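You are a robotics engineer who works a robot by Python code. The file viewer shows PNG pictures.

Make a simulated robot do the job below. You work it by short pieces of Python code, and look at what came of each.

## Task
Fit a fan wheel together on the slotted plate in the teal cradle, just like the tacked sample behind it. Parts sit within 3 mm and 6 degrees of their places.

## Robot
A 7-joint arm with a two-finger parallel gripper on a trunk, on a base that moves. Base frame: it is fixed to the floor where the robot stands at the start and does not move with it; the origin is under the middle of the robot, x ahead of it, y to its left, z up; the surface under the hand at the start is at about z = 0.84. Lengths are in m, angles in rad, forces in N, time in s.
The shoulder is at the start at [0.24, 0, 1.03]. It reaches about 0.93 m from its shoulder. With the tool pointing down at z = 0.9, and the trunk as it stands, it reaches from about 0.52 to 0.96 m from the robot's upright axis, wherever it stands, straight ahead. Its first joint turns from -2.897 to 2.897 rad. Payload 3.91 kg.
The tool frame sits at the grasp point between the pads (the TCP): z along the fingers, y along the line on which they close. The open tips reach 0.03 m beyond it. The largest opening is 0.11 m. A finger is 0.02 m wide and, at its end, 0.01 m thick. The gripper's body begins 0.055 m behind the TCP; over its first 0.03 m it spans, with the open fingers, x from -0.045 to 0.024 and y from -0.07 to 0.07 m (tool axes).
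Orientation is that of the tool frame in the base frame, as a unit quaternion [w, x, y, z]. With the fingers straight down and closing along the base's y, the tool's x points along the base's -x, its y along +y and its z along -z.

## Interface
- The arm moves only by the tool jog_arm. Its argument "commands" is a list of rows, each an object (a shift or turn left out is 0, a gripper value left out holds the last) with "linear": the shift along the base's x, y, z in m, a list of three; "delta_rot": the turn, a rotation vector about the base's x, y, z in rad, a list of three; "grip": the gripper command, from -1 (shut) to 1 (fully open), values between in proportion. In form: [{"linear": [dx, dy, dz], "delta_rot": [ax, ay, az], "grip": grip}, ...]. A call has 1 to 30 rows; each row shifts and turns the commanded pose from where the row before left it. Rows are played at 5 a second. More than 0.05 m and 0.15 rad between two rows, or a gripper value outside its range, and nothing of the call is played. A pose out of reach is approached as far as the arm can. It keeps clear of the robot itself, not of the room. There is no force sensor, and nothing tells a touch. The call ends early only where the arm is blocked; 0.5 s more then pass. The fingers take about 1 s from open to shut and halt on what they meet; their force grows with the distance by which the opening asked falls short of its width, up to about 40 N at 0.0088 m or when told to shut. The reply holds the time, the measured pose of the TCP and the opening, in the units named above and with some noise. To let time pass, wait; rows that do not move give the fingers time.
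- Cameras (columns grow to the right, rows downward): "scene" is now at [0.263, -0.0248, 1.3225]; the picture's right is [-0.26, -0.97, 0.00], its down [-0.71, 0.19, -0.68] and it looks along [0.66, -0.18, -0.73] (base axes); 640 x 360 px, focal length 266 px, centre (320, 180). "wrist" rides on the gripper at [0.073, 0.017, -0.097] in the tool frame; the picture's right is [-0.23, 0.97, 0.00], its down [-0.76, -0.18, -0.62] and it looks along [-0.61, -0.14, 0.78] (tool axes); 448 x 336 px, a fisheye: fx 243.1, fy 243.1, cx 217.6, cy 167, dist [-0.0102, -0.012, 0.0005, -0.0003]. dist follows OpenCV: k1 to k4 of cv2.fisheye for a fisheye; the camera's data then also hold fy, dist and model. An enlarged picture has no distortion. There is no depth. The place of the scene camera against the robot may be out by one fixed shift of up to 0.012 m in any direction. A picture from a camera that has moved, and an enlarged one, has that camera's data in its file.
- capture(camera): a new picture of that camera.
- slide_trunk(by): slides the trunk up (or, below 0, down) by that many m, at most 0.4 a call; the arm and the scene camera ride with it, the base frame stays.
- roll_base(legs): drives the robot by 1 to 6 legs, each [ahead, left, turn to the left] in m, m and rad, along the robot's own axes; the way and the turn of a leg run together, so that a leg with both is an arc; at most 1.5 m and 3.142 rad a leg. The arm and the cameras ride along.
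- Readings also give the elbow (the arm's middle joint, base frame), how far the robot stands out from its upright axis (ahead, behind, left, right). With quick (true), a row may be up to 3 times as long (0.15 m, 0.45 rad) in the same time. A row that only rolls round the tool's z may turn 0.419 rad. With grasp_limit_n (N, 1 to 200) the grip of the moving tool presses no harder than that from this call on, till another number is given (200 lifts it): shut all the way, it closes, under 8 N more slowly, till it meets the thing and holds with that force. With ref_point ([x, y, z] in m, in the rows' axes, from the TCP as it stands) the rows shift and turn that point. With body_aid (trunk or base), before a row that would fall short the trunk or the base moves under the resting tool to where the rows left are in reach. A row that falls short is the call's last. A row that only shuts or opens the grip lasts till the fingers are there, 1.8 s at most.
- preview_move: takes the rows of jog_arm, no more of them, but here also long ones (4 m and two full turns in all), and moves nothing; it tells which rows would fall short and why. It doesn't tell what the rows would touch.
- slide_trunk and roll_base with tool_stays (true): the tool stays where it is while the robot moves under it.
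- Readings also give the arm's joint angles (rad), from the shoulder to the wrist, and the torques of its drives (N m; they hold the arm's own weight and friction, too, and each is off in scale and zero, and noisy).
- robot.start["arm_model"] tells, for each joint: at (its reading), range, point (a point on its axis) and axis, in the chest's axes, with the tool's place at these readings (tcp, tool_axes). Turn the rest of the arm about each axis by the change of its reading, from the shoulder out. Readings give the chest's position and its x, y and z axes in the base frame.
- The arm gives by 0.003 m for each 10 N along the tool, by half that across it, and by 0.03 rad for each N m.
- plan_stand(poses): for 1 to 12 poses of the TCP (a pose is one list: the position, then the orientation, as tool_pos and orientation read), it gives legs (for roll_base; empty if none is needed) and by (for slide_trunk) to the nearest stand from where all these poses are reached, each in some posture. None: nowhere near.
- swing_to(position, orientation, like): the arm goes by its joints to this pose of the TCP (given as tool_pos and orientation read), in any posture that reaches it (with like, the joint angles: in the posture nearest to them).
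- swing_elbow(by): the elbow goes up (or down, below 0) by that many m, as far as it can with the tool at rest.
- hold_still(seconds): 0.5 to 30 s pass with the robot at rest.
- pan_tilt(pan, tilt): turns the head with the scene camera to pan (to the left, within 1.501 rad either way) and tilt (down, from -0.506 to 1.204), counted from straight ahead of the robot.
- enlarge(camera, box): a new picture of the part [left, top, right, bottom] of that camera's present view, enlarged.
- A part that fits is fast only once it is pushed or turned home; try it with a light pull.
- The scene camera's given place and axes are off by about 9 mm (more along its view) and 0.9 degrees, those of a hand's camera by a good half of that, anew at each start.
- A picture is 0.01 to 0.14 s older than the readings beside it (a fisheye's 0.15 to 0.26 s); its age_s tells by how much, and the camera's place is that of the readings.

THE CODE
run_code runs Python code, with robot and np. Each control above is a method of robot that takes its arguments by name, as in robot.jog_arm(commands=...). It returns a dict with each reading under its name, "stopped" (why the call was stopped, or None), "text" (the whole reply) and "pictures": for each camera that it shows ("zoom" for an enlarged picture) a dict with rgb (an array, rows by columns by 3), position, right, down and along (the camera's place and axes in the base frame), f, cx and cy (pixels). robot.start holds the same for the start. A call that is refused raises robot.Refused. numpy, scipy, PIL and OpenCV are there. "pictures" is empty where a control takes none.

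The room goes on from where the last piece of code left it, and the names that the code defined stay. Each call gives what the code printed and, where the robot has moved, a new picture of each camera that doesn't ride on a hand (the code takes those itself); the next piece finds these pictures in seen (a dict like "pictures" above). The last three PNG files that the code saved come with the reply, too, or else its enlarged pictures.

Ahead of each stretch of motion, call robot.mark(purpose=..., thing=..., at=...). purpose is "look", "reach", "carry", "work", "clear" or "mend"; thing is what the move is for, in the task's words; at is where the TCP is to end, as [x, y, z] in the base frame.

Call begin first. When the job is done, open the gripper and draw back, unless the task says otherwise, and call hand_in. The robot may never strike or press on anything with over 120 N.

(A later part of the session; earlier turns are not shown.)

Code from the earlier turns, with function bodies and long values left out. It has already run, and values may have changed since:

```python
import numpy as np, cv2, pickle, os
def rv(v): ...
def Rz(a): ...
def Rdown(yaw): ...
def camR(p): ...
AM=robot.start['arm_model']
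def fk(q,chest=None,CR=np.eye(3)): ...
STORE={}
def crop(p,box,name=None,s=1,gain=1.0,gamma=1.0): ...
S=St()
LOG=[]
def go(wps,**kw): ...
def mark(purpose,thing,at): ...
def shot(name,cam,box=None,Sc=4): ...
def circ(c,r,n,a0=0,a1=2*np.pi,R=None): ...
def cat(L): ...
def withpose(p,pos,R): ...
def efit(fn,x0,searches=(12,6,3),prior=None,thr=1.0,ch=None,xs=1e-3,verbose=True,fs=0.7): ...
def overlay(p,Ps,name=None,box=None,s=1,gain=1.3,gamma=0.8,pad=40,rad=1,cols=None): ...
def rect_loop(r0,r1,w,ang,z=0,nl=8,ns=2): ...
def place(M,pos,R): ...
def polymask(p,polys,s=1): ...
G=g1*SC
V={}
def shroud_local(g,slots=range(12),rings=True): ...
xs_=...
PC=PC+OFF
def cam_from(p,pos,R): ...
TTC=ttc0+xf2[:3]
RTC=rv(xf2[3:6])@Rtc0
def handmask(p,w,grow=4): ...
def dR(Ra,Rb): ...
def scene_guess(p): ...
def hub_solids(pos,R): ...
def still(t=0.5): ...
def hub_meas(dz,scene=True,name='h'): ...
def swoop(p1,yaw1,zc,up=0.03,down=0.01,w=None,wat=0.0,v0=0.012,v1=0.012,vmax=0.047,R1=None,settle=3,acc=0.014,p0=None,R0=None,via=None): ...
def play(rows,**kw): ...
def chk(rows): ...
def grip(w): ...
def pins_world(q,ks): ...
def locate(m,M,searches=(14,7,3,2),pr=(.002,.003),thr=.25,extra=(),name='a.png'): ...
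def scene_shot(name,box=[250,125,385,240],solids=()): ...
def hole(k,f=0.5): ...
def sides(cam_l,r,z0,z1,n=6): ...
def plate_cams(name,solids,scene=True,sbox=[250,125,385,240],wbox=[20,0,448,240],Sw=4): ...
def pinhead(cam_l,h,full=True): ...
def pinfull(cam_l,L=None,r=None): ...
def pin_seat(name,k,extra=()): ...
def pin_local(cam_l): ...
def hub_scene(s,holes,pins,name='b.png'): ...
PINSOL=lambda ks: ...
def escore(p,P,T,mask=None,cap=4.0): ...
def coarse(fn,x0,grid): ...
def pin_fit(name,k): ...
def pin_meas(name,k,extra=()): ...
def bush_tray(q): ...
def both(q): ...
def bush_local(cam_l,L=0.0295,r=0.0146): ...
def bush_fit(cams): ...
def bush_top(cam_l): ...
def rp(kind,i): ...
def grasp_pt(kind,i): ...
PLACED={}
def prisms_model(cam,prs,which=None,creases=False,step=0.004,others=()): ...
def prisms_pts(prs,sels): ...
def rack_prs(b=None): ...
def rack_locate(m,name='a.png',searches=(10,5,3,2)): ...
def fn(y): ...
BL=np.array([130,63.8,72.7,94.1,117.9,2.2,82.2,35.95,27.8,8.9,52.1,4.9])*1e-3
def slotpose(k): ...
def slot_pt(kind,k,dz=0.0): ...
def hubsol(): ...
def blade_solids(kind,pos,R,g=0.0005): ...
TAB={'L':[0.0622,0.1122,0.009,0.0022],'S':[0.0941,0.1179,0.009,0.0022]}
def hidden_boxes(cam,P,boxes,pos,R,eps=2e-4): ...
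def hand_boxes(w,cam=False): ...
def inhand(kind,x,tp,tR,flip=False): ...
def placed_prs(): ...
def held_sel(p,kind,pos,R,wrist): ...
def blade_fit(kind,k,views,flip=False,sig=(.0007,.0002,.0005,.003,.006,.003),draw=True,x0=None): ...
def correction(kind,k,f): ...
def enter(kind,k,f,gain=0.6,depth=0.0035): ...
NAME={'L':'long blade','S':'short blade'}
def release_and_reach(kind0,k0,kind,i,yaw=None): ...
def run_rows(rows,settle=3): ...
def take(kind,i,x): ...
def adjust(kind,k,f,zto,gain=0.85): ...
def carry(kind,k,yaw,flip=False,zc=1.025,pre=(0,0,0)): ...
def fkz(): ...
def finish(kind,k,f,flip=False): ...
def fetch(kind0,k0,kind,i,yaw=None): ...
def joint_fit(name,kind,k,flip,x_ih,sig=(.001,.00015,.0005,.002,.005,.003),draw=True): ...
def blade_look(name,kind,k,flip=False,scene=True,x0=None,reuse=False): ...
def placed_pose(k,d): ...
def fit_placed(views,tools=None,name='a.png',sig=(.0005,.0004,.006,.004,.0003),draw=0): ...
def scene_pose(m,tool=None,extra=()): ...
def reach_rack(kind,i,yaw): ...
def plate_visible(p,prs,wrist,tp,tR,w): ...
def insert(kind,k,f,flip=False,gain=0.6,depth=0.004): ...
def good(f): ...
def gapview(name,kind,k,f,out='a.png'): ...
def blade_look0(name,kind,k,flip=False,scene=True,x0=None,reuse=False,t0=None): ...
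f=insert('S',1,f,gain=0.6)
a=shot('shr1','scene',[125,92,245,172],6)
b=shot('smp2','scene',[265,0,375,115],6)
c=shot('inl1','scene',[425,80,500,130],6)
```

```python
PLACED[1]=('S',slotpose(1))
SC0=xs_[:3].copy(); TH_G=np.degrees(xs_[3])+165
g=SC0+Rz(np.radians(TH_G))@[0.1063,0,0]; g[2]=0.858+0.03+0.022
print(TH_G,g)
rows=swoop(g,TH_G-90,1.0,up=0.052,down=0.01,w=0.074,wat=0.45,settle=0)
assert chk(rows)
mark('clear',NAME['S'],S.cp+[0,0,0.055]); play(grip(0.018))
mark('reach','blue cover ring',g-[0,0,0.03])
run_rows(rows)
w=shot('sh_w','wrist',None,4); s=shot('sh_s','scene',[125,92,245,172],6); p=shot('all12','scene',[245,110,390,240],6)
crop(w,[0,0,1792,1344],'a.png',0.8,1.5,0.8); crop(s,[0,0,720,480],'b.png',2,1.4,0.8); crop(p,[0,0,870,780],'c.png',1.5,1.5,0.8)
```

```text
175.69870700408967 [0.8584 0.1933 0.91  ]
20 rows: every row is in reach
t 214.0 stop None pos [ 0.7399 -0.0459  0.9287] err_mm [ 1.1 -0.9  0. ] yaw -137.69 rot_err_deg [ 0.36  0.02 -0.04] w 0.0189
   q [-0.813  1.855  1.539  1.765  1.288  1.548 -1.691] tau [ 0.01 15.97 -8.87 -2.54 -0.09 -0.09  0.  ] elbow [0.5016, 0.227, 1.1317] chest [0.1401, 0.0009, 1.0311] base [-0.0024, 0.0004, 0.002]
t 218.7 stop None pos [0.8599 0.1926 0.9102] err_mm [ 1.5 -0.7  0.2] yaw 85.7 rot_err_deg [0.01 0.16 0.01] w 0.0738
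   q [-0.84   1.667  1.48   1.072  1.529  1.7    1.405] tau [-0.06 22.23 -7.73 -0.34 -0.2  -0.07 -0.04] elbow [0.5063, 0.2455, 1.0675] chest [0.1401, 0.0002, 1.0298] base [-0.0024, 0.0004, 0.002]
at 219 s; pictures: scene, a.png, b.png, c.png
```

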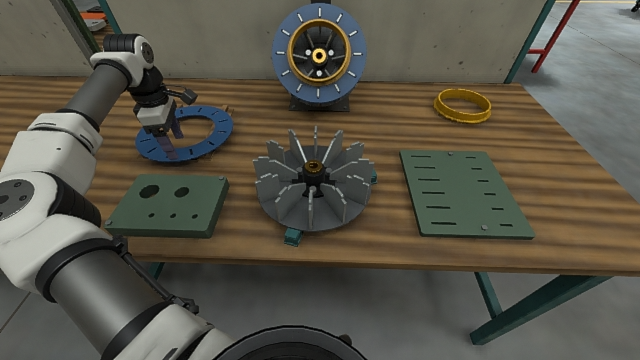

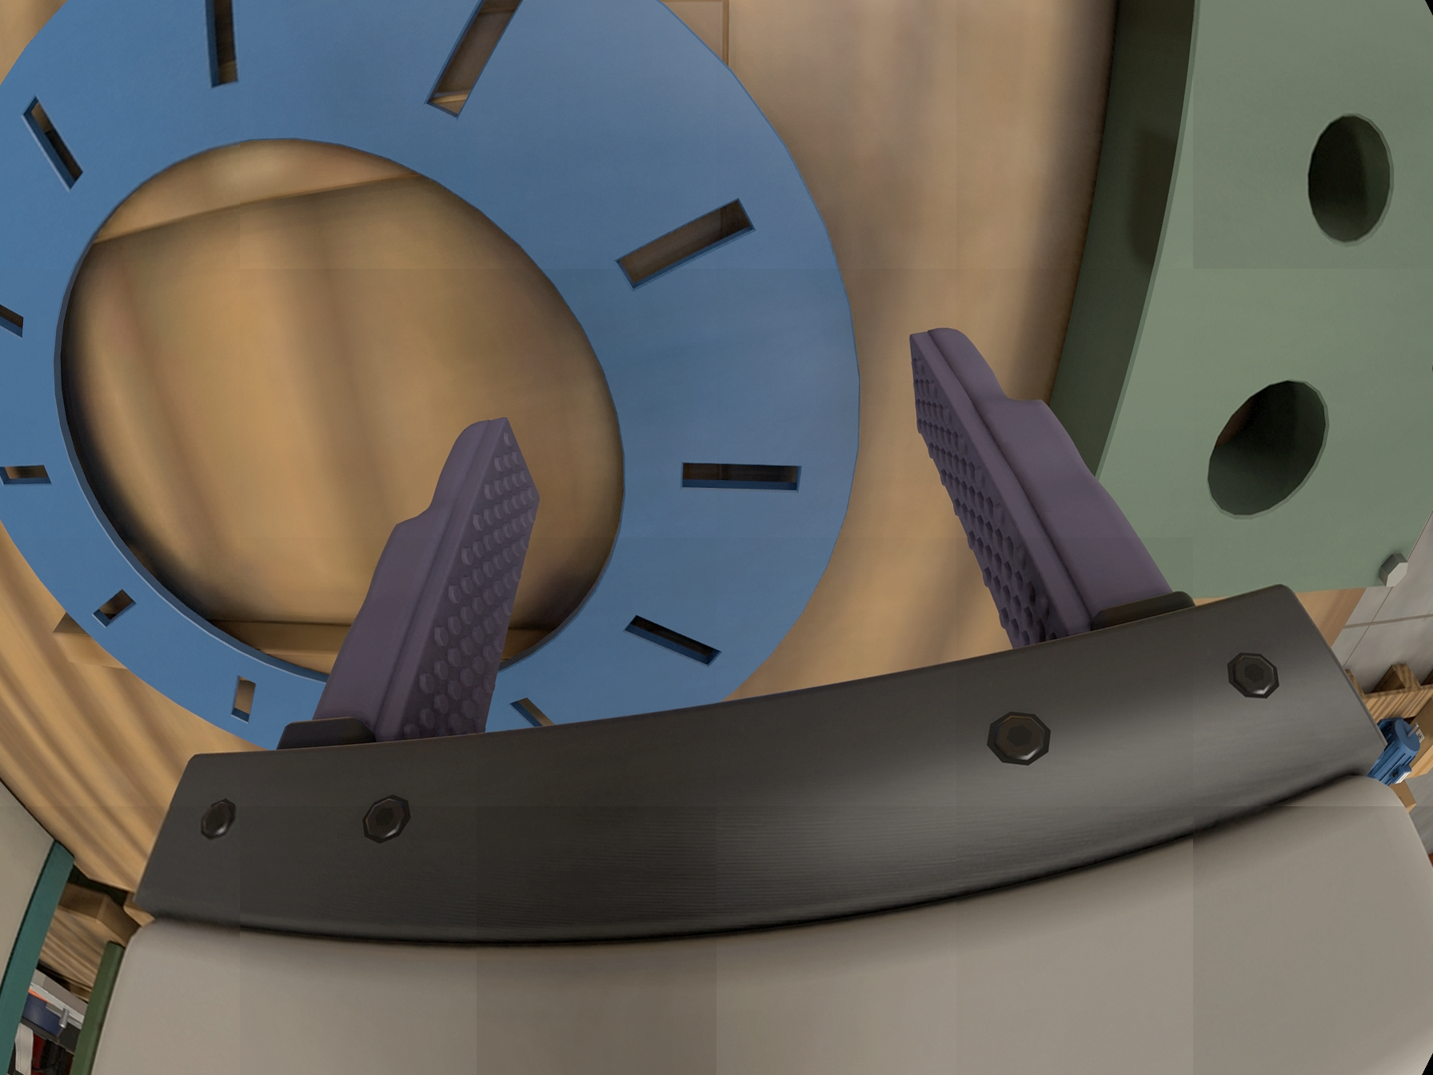

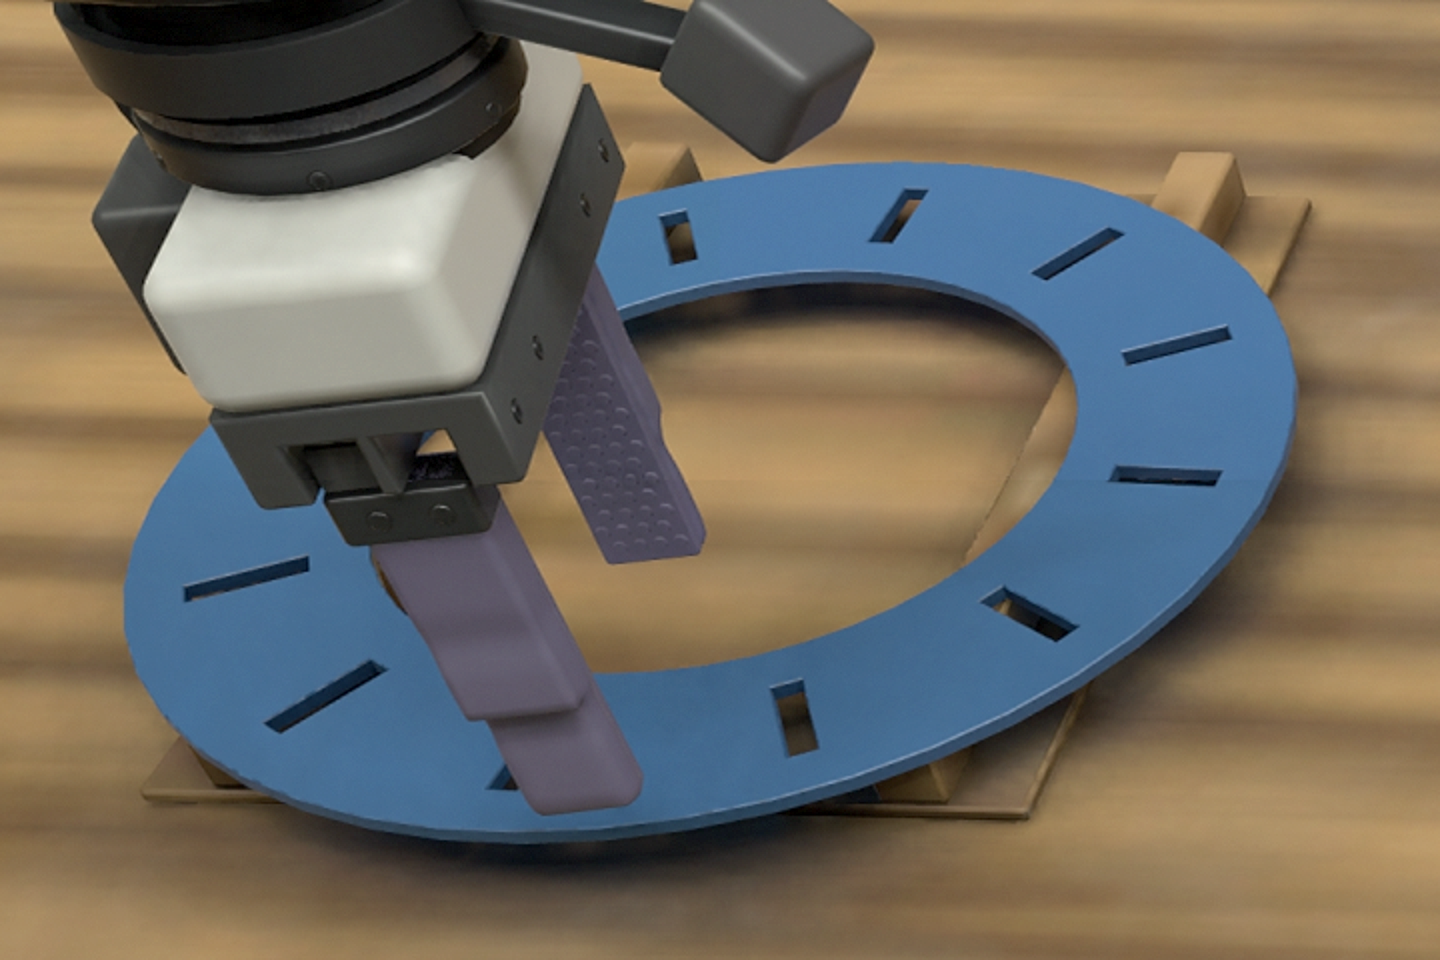

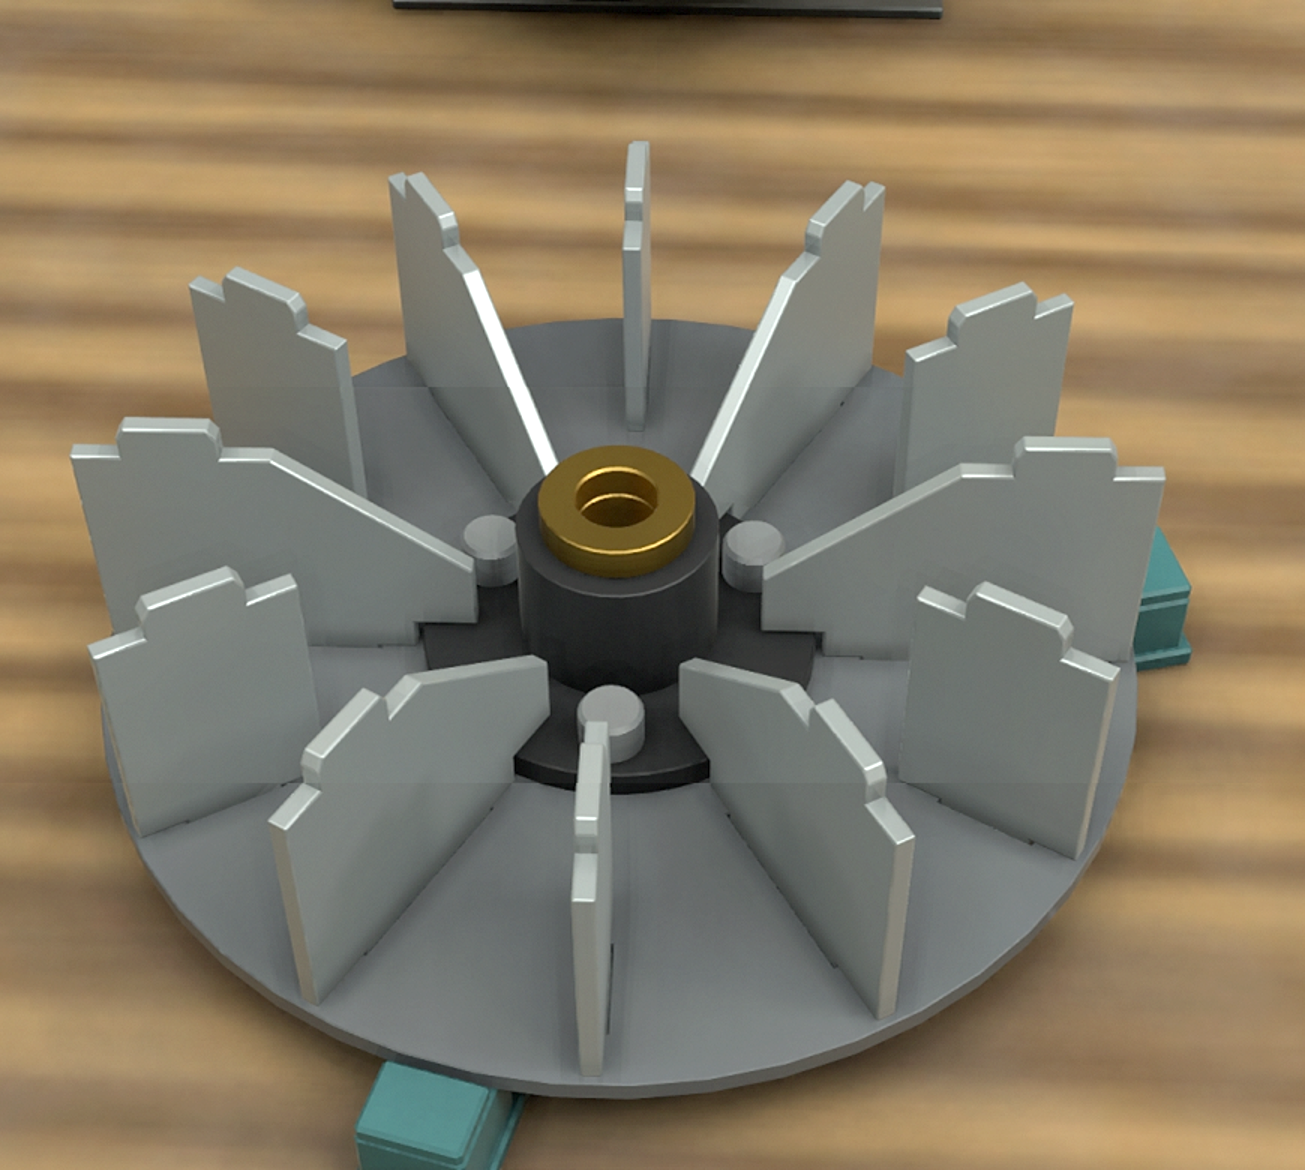

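```python
sp12=scene_pose(STORE['all12']); V['all12']=sp12
fit_placed([sp12],[None],'c.png')
# same correction for the shroud's scene picture
def same_cam(m,ref): return withpose(m,np.array(ref['position']),camR(ref))
print(np.array(STORE['sh_s']['position'])-STORE['all12']['position'], dR(camR(STORE['sh_s']),camR(STORE['all12'])))
ss=same_cam(STORE['sh_s'],sp12); ss['mask']=polymask(ss,[np.array([(0,0),(440,0),(440,85),(325,100),(360,280),(330,415),(250,415),(170,280),(90,250),(30,100)],float)]); V['sh_s']=ss
wq=cam_from(STORE['sh_w'],S.cp,S.cR); hm=handmask(wq,S.w); wq['mask']=hm
BLUE=(-1,0,1)
def fn(x):
    M=place(shroud_local(x[4:9]),x[:3],Rz(x[3]))
    return [(cam_from(wq,S.cp+x[9:12],rv(x[12:15])@S.cR),)+M,(ss,)+M]
x0=np.r_[xs_,np.zeros(6)]
x0=coarse(lambda x:fn(x)[:1],x0,{9:np.arange(-3,3.1,1)*1e-3,10:np.arange(-3,3.1,1)*1e-3,11:np.arange(-4,4.1,1)*1e-3}); print(x0[9:12])
x=efit(fn,x0,(8,5,3),prior=lambda x:np.r_[(x[4:9]-xs_[4:9])/.001,x[9:12]/.0015,x[12:]/.004,(x[8]-0.132)/.0001],thr=.5)
print(x[:3],np.degrees(x[3]),x[4:9]*1e3,x[9:12]*1e3,np.degrees(x[12:]))
M=fn(x); overlay(M[0][0],M[0][1],'a.png',s=1.2,box=[0,0,1200,1000],gain=1.5); overlay(ss,M[1][1],'b.png',s=2,box=[0,0,720,480]); xsh=x.copy()
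```

```text
fit n [55] of [56] med px [0.09]
fit n [810] of [822] med px [0.21]
0 L r,t [-0.04  0.17] lean,yaw [-0.27 -0.  ] z 0.62 tab top [-0.04  0.51  0.62]
1 S r,t [-0.26 -0.12] lean,yaw [-0.19 -0.54] z 0.52 tab top [-0.26  0.06  0.52]
2 L r,t [ 0.55 -0.13] lean,yaw [-0.23 -0.04] z 0.48 tab top [0.55 0.16 0.48]
3 S r,t [0.52 0.38] lean,yaw [-0.2  -0.17] z 0.81 tab top [0.52 0.61 0.81]
4 L r,t [-0.08  0.25] lean,yaw [0.01 0.11] z 0.66 tab top [-0.08  0.25  0.66]
5 S r,t [ 0.22 -0.25] lean,yaw [-0.    0.02] z 0.71 tab top [ 0.22 -0.24  0.71]
6 L r,t [-0.15  0.06] lean,yaw [-0.09 -0.18] z 0.73 tab top [-0.15  0.15  0.73]
7 S r,t [-0.17 -0.02] lean,yaw [-0.08 -0.01] z 0.74 tab top [-0.17  0.08  0.74]
8 L r,t [ 0.09 -0.  ] lean,yaw [0.05 0.09] z 0.71 tab top [ 0.09 -0.06  0.71]
9 S r,t [0.25 0.01] lean,yaw [0.03 0.26] z 0.67 tab top [0.25 0.   0.67]
10 L r,t [-0.07 -0.05] lean,yaw [0.14 0.25] z 0.63 tab top [-0.07 -0.2   0.63]
11 S r,t [-0.23 -0.14] lean,yaw [-0.09 -0.28] z 0.6 tab top [-0.23 -0.06  0.6 ]
[0. 0. 0.] [ 0.  0. -0.]
[ 0.002 -0.001 -0.001]
fit n [200, 212] of [300, 300] med px [0.31, 0.25]
[0.9623 0.1845 0.8602] 10.71066082592289 [ 93.2829 119.2997   6.6448  79.5703 131.9518] [ 2.6787 -0.638  -0.7902] [-0.0151  0.3901  0.1388]
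at 219 s; pictures: c.png, a.png, b.png
```

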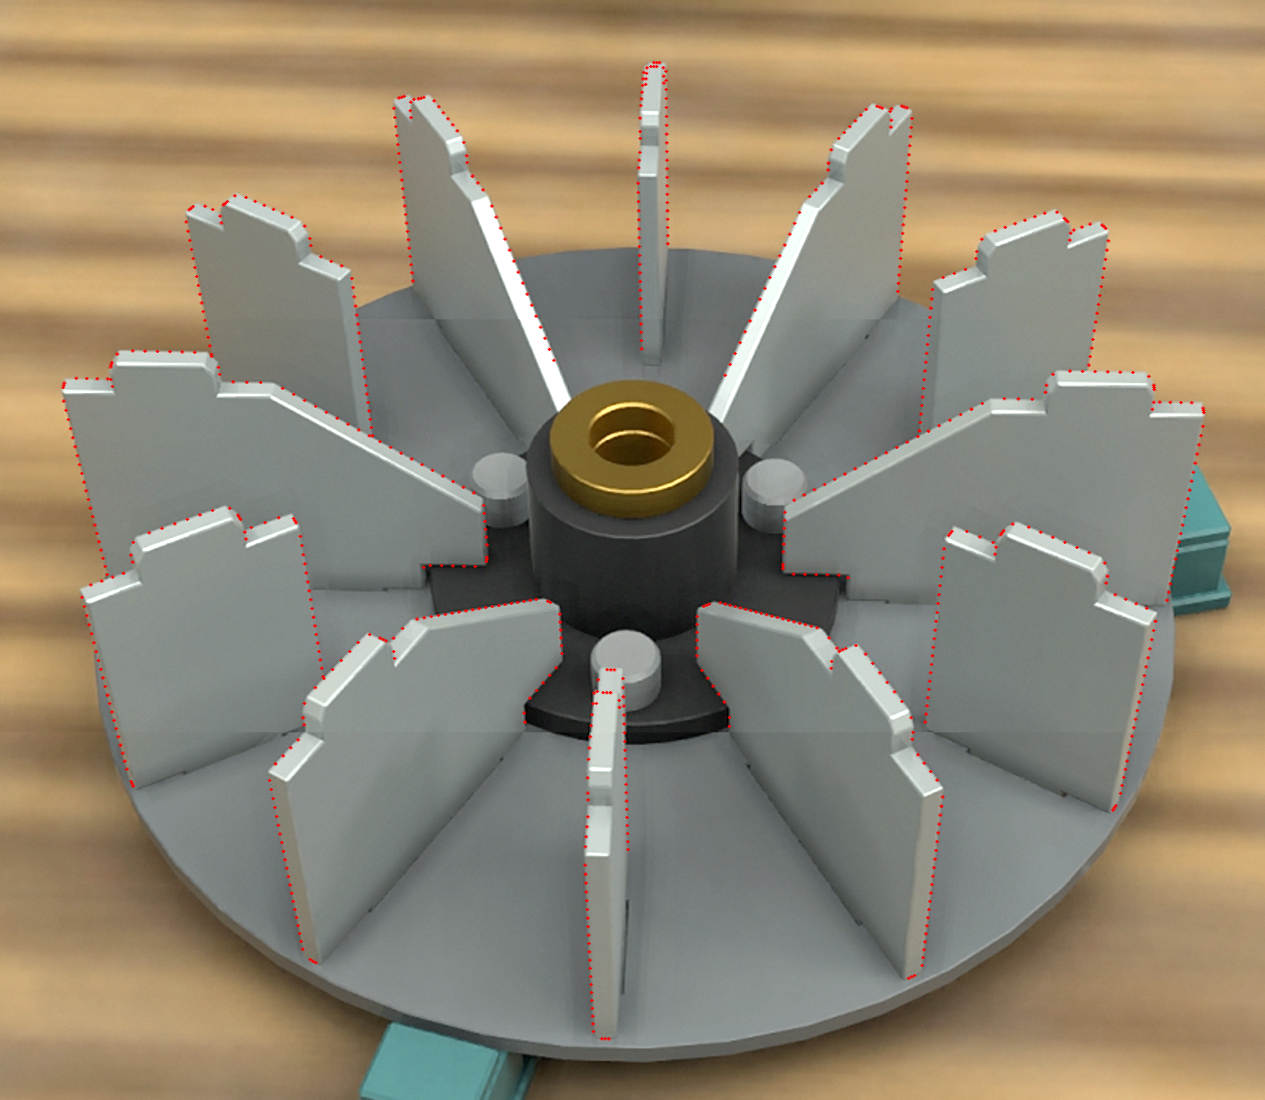

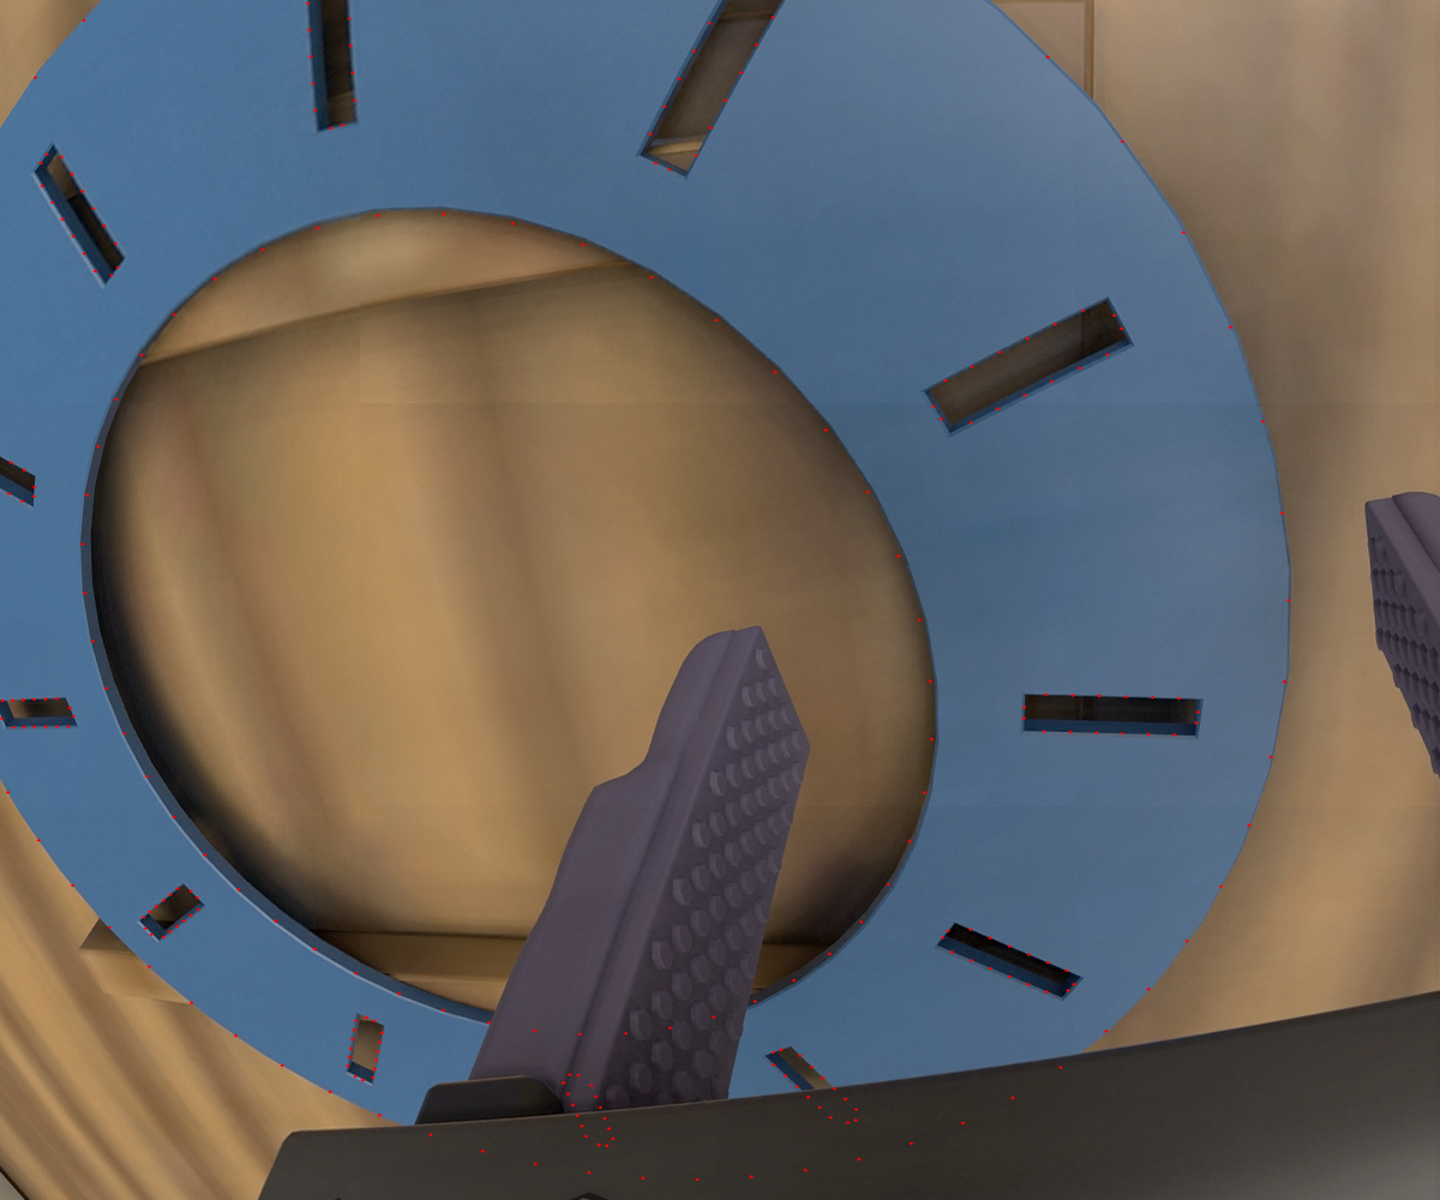

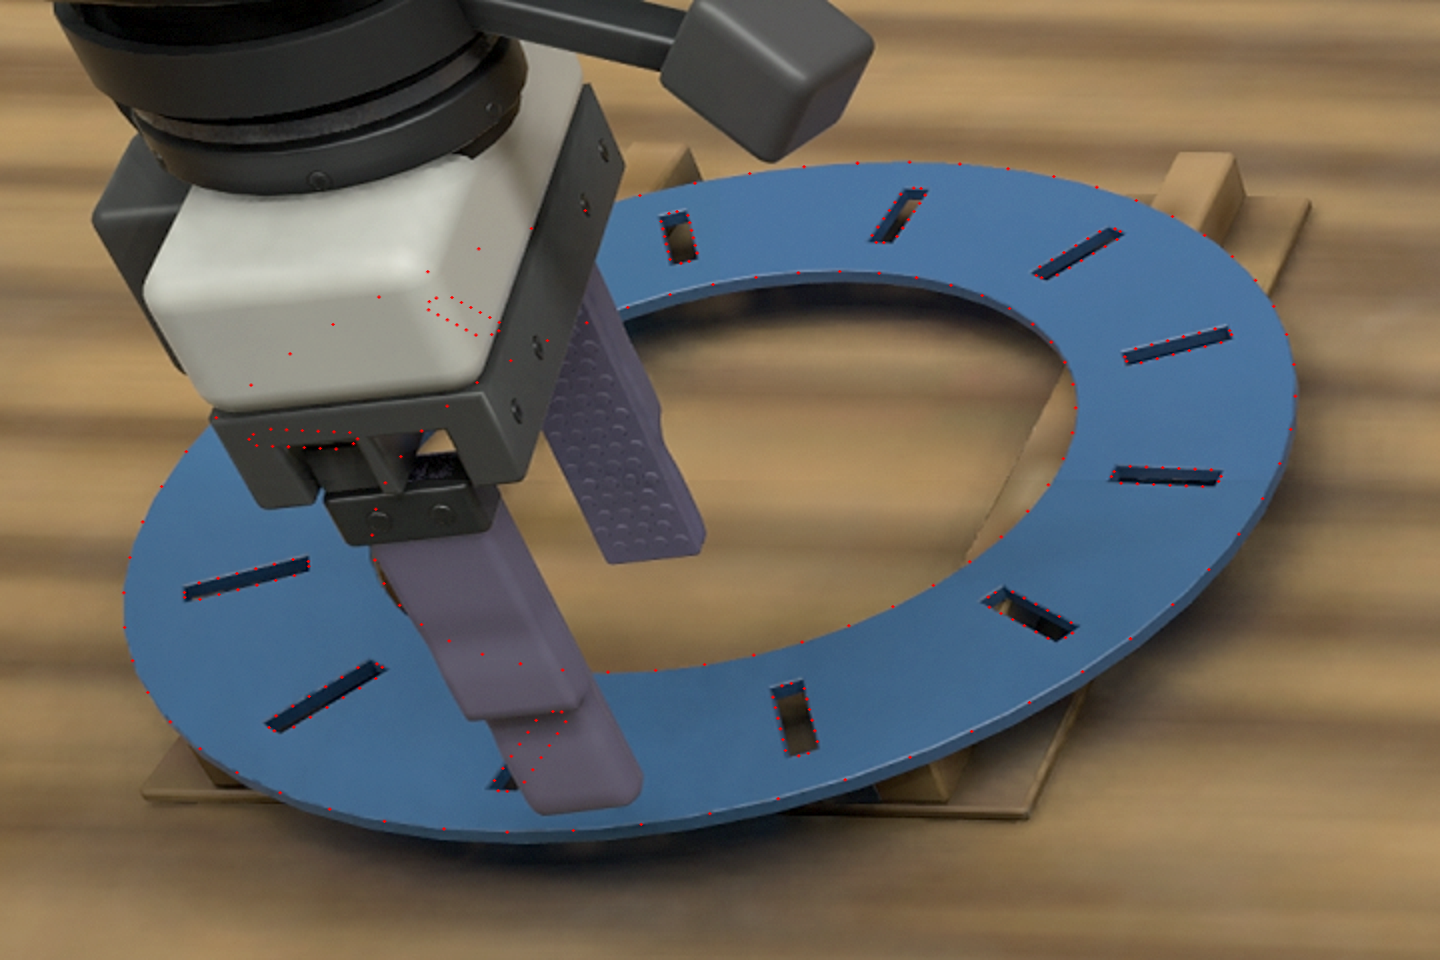

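```python
SG=xsh[4:9].copy(); SHC=xsh[:3].copy(); SHP=xsh[3]
th=SHP+np.radians(165); tgt=SHC+Rz(th)@[0.1057,0,0]; tgt[2]=0.8795
tgt_c=tgt-xsh[9:12]*[0.9,0.9,0.6]; R1=rv(-xsh[12:15]*0.7)@Rdown(th-np.pi/2); print(tgt_c)
mark('reach','blue cover ring',tgt)
go([dict(p=np.r_[tgt_c[:2],S.cp[2]-0.014],R=R1,n=1),dict(p=tgt_c+[0,0,0.005],n=1),dict(p=tgt_c,n=1),dict(n=1),dict(w=0.0,n=1)])
tau0=np.array(S.r['joint torques'])
w=shot('sh_g','wrist',[0,0,448,250],4); crop(w,[0,0,1400,1000],'a.png',1,1.5,0.8)
print(S.w)
```

```text
[0.8545 0.1929 0.88  ]
t 220.8 stop None pos [0.8552 0.1918 0.8795] err_mm [ 0.7 -1.1 -0.5] yaw 85.87 rot_err_deg [-0.02 -0.05  0.25] w 0.0515
   q [-0.869  1.625  1.501  1.131  1.552  1.653  1.381] tau [-0.12 21.31 -7.77 -0.56 -0.16 -0.09 -0.06] elbow [0.4971, 0.252, 1.053] chest [0.1401, 0.0002, 1.0298] base [-0.0024, 0.0004, 0.002]
0.0515
at 221 s; pictures: scene, a.png
```

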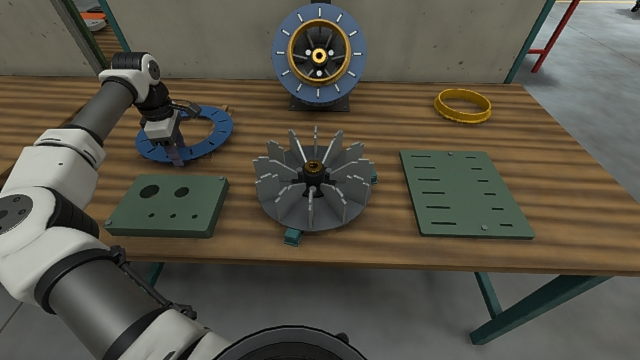

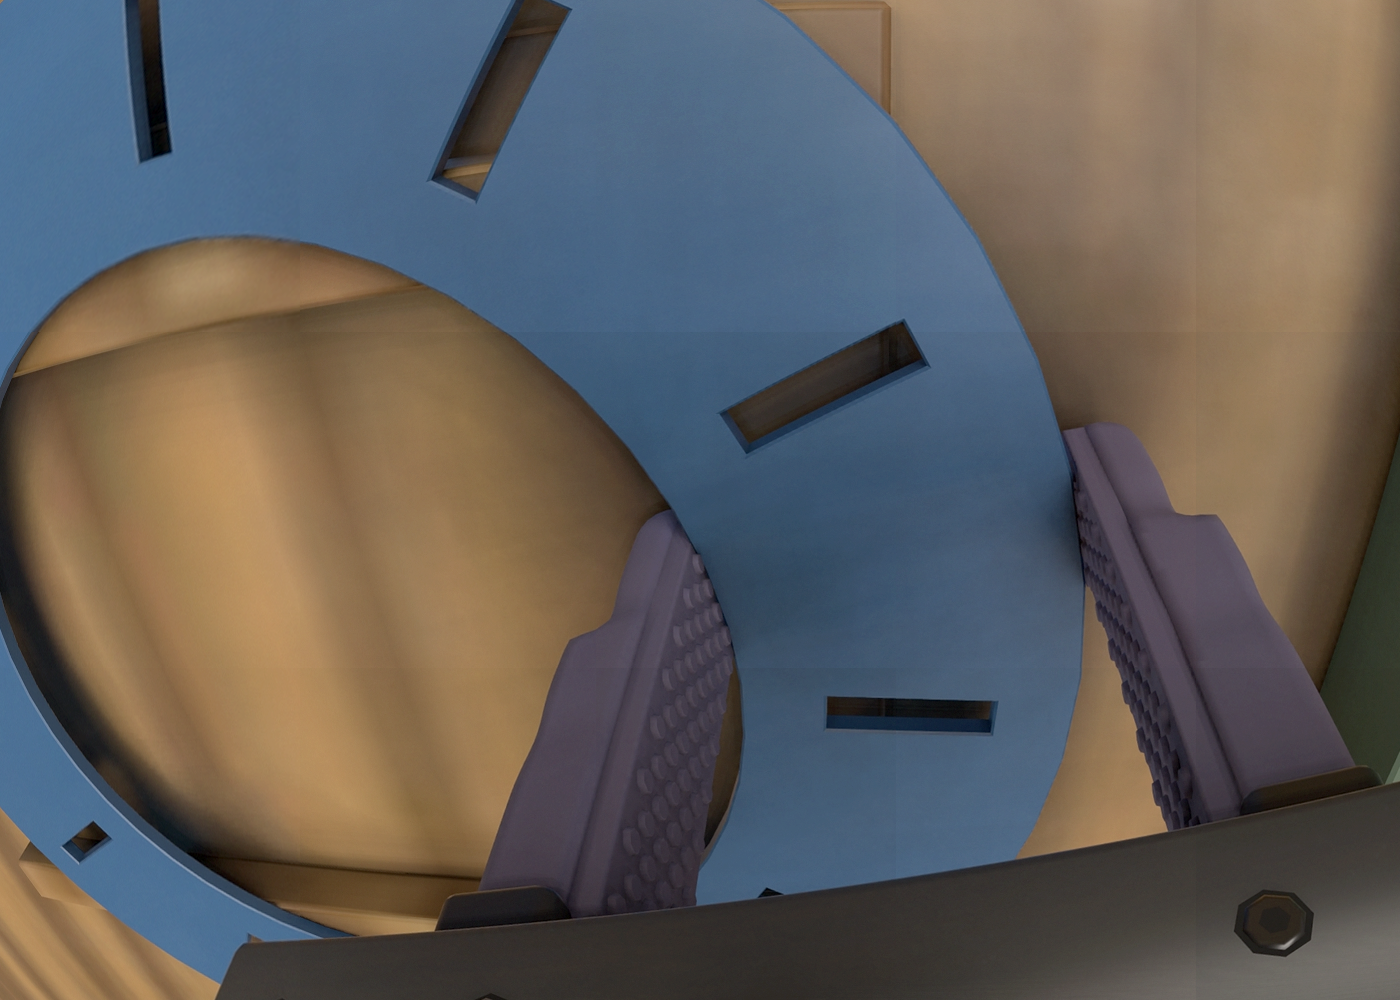

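```python
RIH=Rdown(0).T@Rz(np.radians(75)); PIH=np.array([0,-0.1057,0.0193]); PGR=np.array([0,0,0.0193])
def sh_pose(x,tp,tR):
    Rr=rv(x[3:6]); return tp+tR@(PGR+x[:3]+Rr@(PIH-PGR)), tR@Rr@RIH
def shroud_model(nl=10):
    r0,r1,w,ri,ro=SG; L=[]
    for k in range(12): L+=rect_loop(r0,r1,w,k*np.pi/6,nl=nl,ns=2)
    L+=[circ([0,0,0],ri,96)+(0,),circ([0,0,0],ro,96)+(0,)]
    return cat(L)
SHM=shroud_model()
def sh_inhand(m,x0=None,name='a.png',se=(10,6,3,2)):
    q=withpose(m,TTC,RTC); q['mask']=handmask(m,S.w)
    fn=lambda x:[(q,)+place(SHM,*sh_pose(x,np.zeros(3),np.eye(3)))]
    if x0 is None:
        x0=coarse(fn,np.zeros(6),{0:np.arange(-2,2.1,1)*1e-3,2:np.arange(-2,2.1,1)*1e-3,3:np.radians(np.arange(-5,5.1,.5)),5:np.radians(np.arange(-2,2.1,1))})
    x=efit(fn,x0,se,thr=.5)
    print('in hand mm',(x[:3]*1e3).round(2),'deg',np.degrees(x[3:]).round(2))
    if name: overlay(q,fn(x)[0][1],name,s=1,box=[0,0,1300,1000],gain=1.5)
    return x
xi0=sh_inhand(STORE['sh_g'],name=None)
mark('carry','blue cover ring',PC+[-0.049,0.094,0.088])
go([dict(p=S.cp+[0,0,0.004],n=1),dict(p=S.cp+[0,0,0.012],n=1),dict(p=S.cp+[0,0,0.024],n=1),dict(p=S.cp+[0,0,0.03],n=1),dict(n=3)])
print(np.array(S.r['joint torques'])-tau0)
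xi1=sh_inhand(shot('sh_l','wrist',[0,0,448,250],4))
s=shot('sh_ls','scene',[125,82,245,172],6); crop(s,[0,0,720,540],'b.png',2,1.4,0.8)
```

```text
fit n [166] of [480] med px [0.22]
in hand mm [-0.1  -0.17 -0.92] deg [-0.12 -0.1   0.2 ]
t 222.3 stop None pos [0.8542 0.1924 0.9109] err_mm [-0.3 -0.5  0.9] yaw 85.7 rot_err_deg [ 0.05 -0.3   0.09] w 0.0513
   q [-0.869  1.669  1.477  1.124  1.527  1.688  1.384] tau [  0.09  24.86 -11.09  -0.87  -0.11  -0.67  -0.07] elbow [0.4981, 0.2513, 1.0672] chest [0.1406, 0.0004, 1.0298] base [-0.0024, 0.0004, 0.002]
[ 0.21  3.55 -3.32 -0.31  0.05 -0.58 -0.01]
fit n [127] of [480] med px [0.53]
in hand mm [0.04 0.11 1.99] deg [-5.17 -0.13  0.2 ]
at 222 s; pictures: scene, a.png, b.png
```

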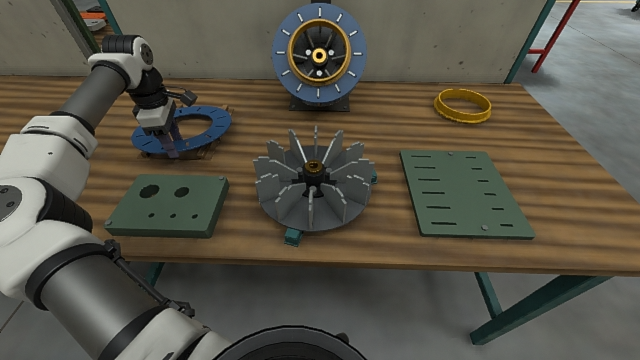

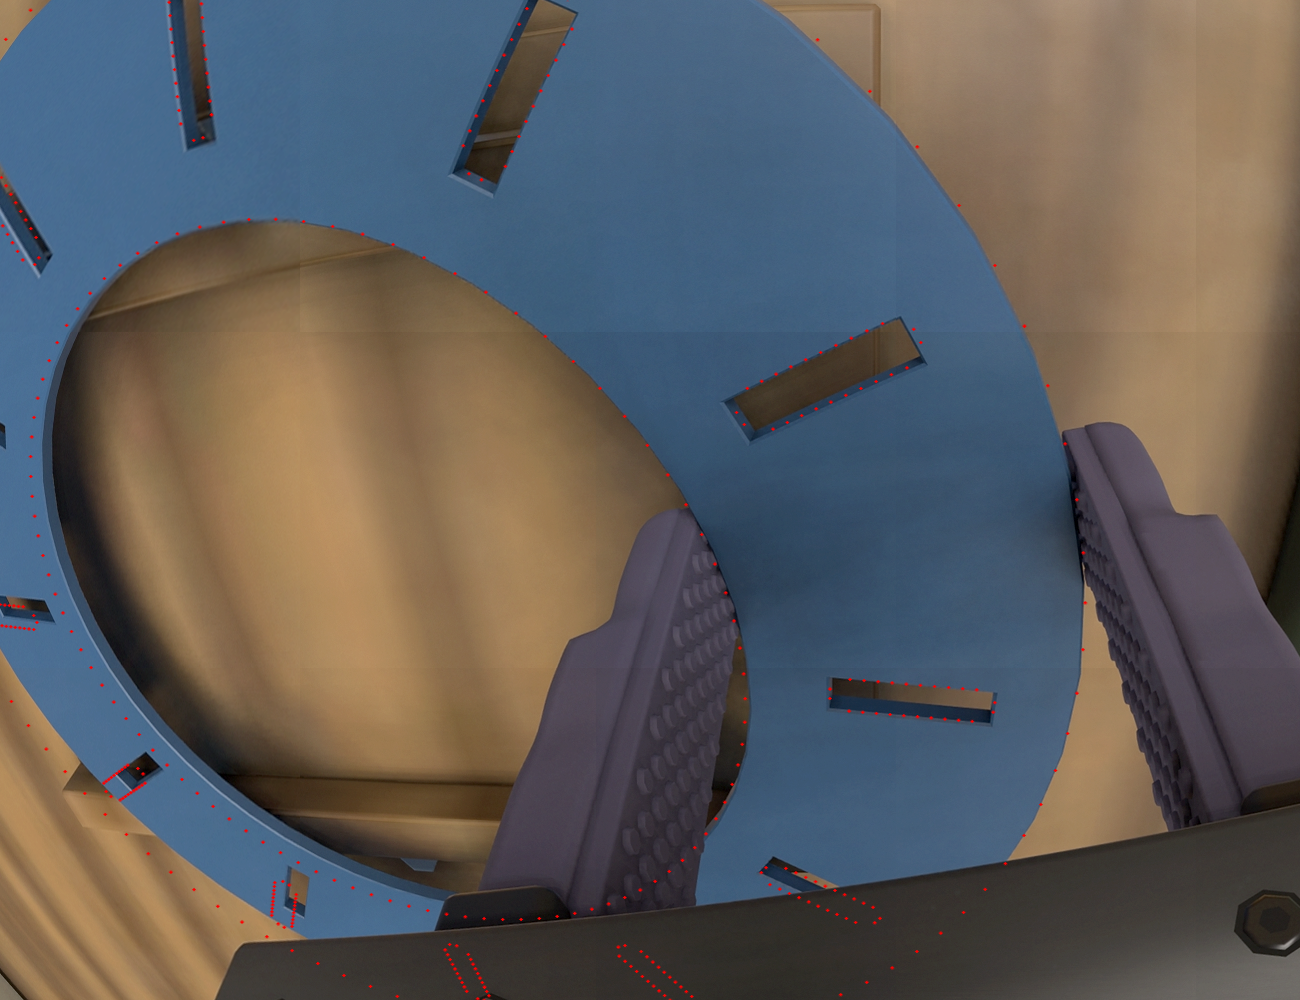

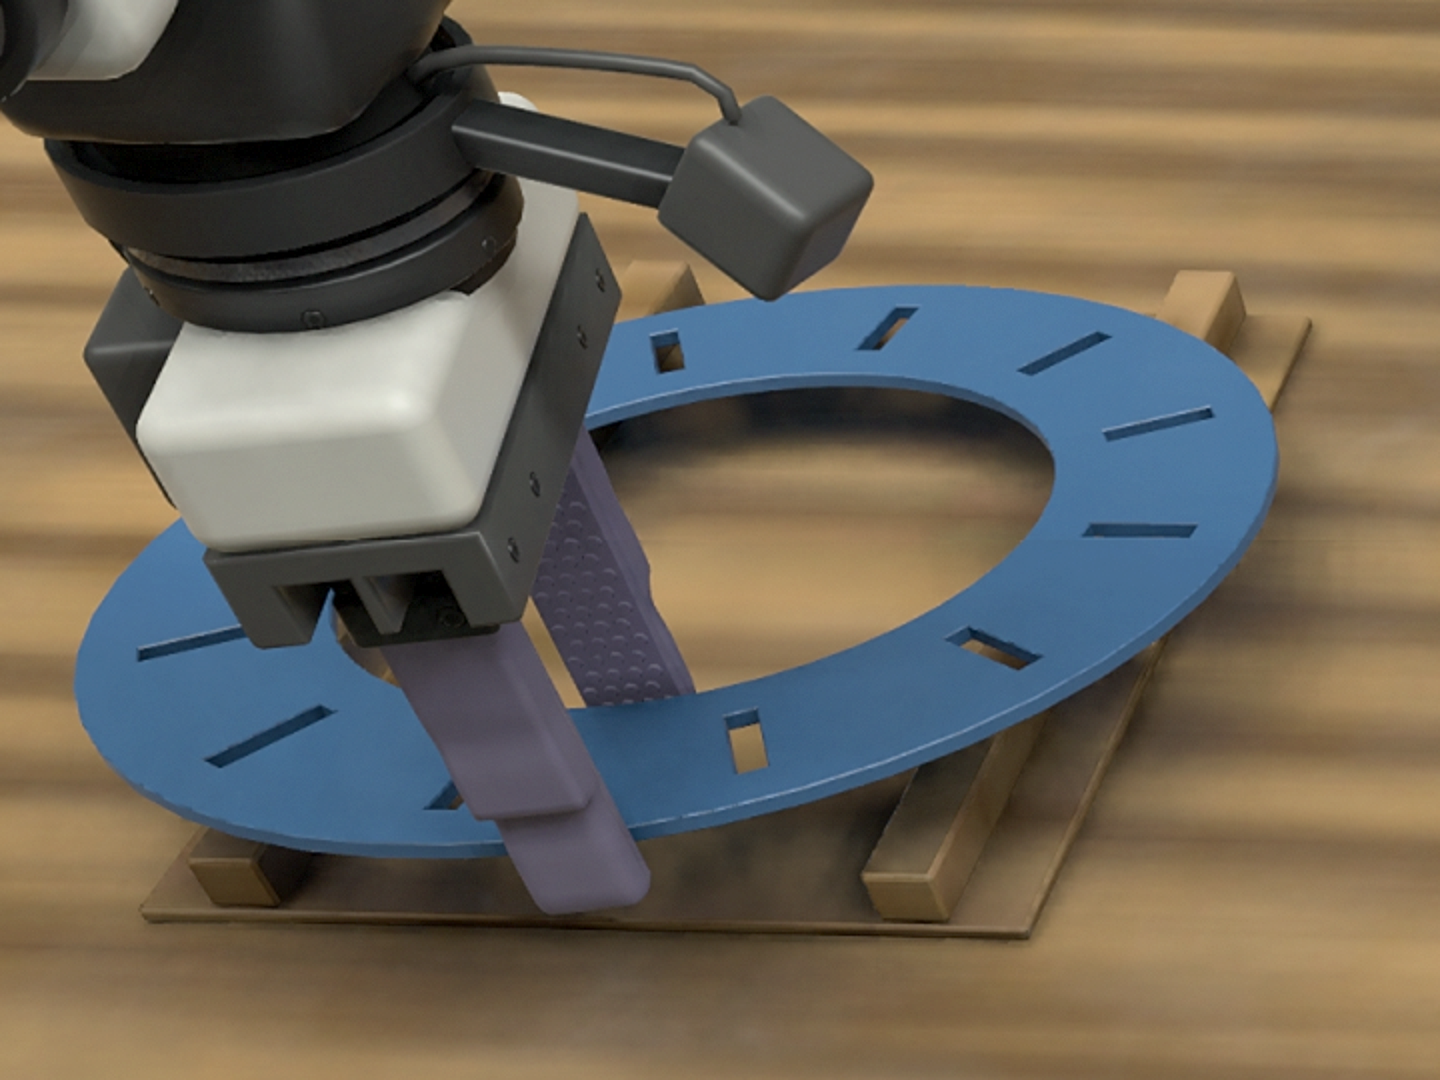

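```python
x0=np.array([0,0,0,np.radians(-8),0,0])
q=withpose(STORE['sh_l'],TTC,RTC); q['mask']=handmask(q,S.w)
fn=lambda x:[(q,)+place(SHM,*sh_pose(x,np.zeros(3),np.eye(3)))]
x0=coarse(fn,np.zeros(6),{0:np.arange(-2,2.1,1)*1e-3,2:np.arange(-2,3.1,1)*1e-3,3:np.radians(np.arange(-11,-4,.5)),4:np.radians(np.arange(-3,3.1,1))})
xi1=sh_inhand(STORE['sh_l'],x0)
pos,R=sh_pose(xi1,S.cp+xsh[9:12],S.cR); print(pos,dR(R,Rz(SHP+np.radians(150))), circ(pos,0.132,72,R=R)[0][:,2].min()-0.004)
print(robot.start['arm_model'])
for r in LOG[-6:]: print(r['time_s'],r['joint torques'],r['width'])
```

```text
fit n [262] of [480] med px [0.28]
in hand mm [-0.31 -0.2   2.1 ] deg [-6.69  0.53 -0.22]
[0.9622 0.1849 0.876 ] [-0.0095  6.4416  0.1228] 0.8571632464897292
{'at': [0.10507, 1.95896, 1.08367, 1.77675, 1.05941, 1.92405, 1.06919], 'range': [[-2.86234, 2.86234], [-1.15192, 2.16421], [-2.56563, 2.56563], [0.03491, 2.56563], [-2.86234, 2.86234], [-2.00713, 2.00713], [-3.00197, 3.00197]], 'point': [[0.1, 0.0, 0.1], [0.1, 0.0, 0.0], [0.1994, -0.0105, 0.0409], [0.4219, -0.0653, 0.1516], [0.3997, -0.1696, 0.2077], [0.2892, -0.3708, 0.2926], [0.2892, -0.3709, 0.2226]], 'axis': [[0.0, 0.0, -1.0], [-0.1048, -0.9945, 0.0], [0.9205, -0.097, 0.3785], [0.2836, -0.5006, -0.8179], [-0.4515, -0.8222, 0.3467], [0.8766, -0.4813, 0.0001], [-0.0003, -0.0007, -1.0]], 'slides': [False, False, False, False, False, False, False], 'tcp': [0.2891, -0.371, 0.0876], 'tool_axes': [[-1.0, 0.0005, 0.0003], [0.0005, 1.0, -0.0007], [-0.0003, -0.0007, -1.0]]}
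212.1 [-0.25, 15.93, -9.21, -2.79, -0.14, -0.15, -0.03] 0.0048
213.2 [0.11, 16.01, -9.36, -2.81, -0.11, -0.11, -0.03] 0.0048
214.0 [0.01, 15.97, -8.87, -2.54, -0.09, -0.09, 0.0] 0.0189
218.7 [-0.06, 22.23, -7.73, -0.34, -0.2, -0.07, -0.04] 0.0738
220.8 [-0.12, 21.31, -7.77, -0.56, -0.16, -0.09, -0.06] 0.0515
222.3 [0.09, 24.86, -11.09, -0.87, -0.11, -0.67, -0.07] 0.0513
at 222 s; pictures: a.png
```

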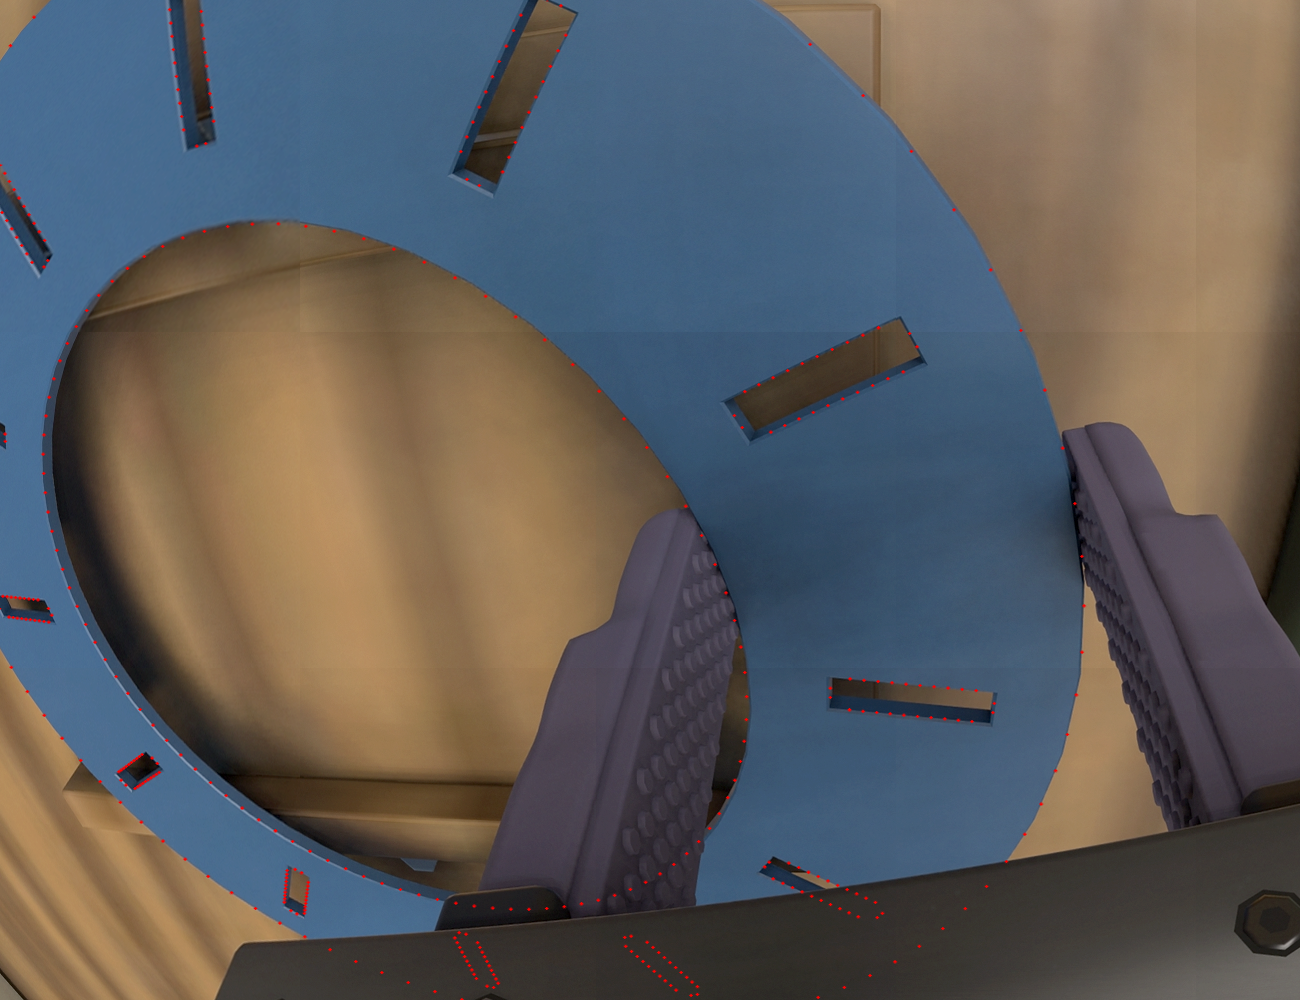

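```python
def taus(n=12):
    T=[];Q=[]
    for i in range(n):
        r=robot.capture(camera='scene'); T.append(r['joint torques']); Q.append(r['joint angles'])
    return np.mean(T,0),np.std(T,0),np.mean(Q,0),r['time_s']
def axes(q):
    T=np.eye(3); out=[]
    for i in range(7):
        a=np.array(AM['axis'][i]); a=a/np.linalg.norm(a); out.append(T@a); T=T@rv(a*(q[i]-AM['at'][i]))
    return np.array(out)
def jac(q,pt):
    pos,R,pts=fk(q); A=axes(q); return np.c_[np.cross(A,pt-pts),A]
try:
    tm,ts,qm,t=taus(); print(tm,ts,t)
except Exception as e:
    print(e); tm=np.array(S.r['joint torques']); qm=S.q
pos,R,pts=fk(qm); gp=pos+R@PGR; J=jac(qm,gp)
print('per N down-load',J[:,2].round(3)); print('per Nm pitch',(J[:,3:]@R[:,0]).round(3))
print('delta',tm-np.array(LOG[-3]['joint torques']))
xi2=sh_inhand(shot('sh_l2','wrist',[0,0,448,250],4),xi1,name=None)
```

```text
'joint torques'
per N down-load [ 0.     0.543 -0.343 -0.013  0.001 -0.002 -0.   ]
per Nm pitch [ 0.003  0.586 -0.807 -0.021  0.184 -0.983 -0.   ]
delta [ 0.15  2.63 -3.36 -0.53  0.09 -0.6  -0.03]
fit n [263] of [480] med px [0.28]
in hand mm [-0.32 -0.21  2.11] deg [-6.69  0.53 -0.22]
at 222 s; pictures: 2318_zoom.png, 2319_zoom.png, 2320_zoom.png
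```

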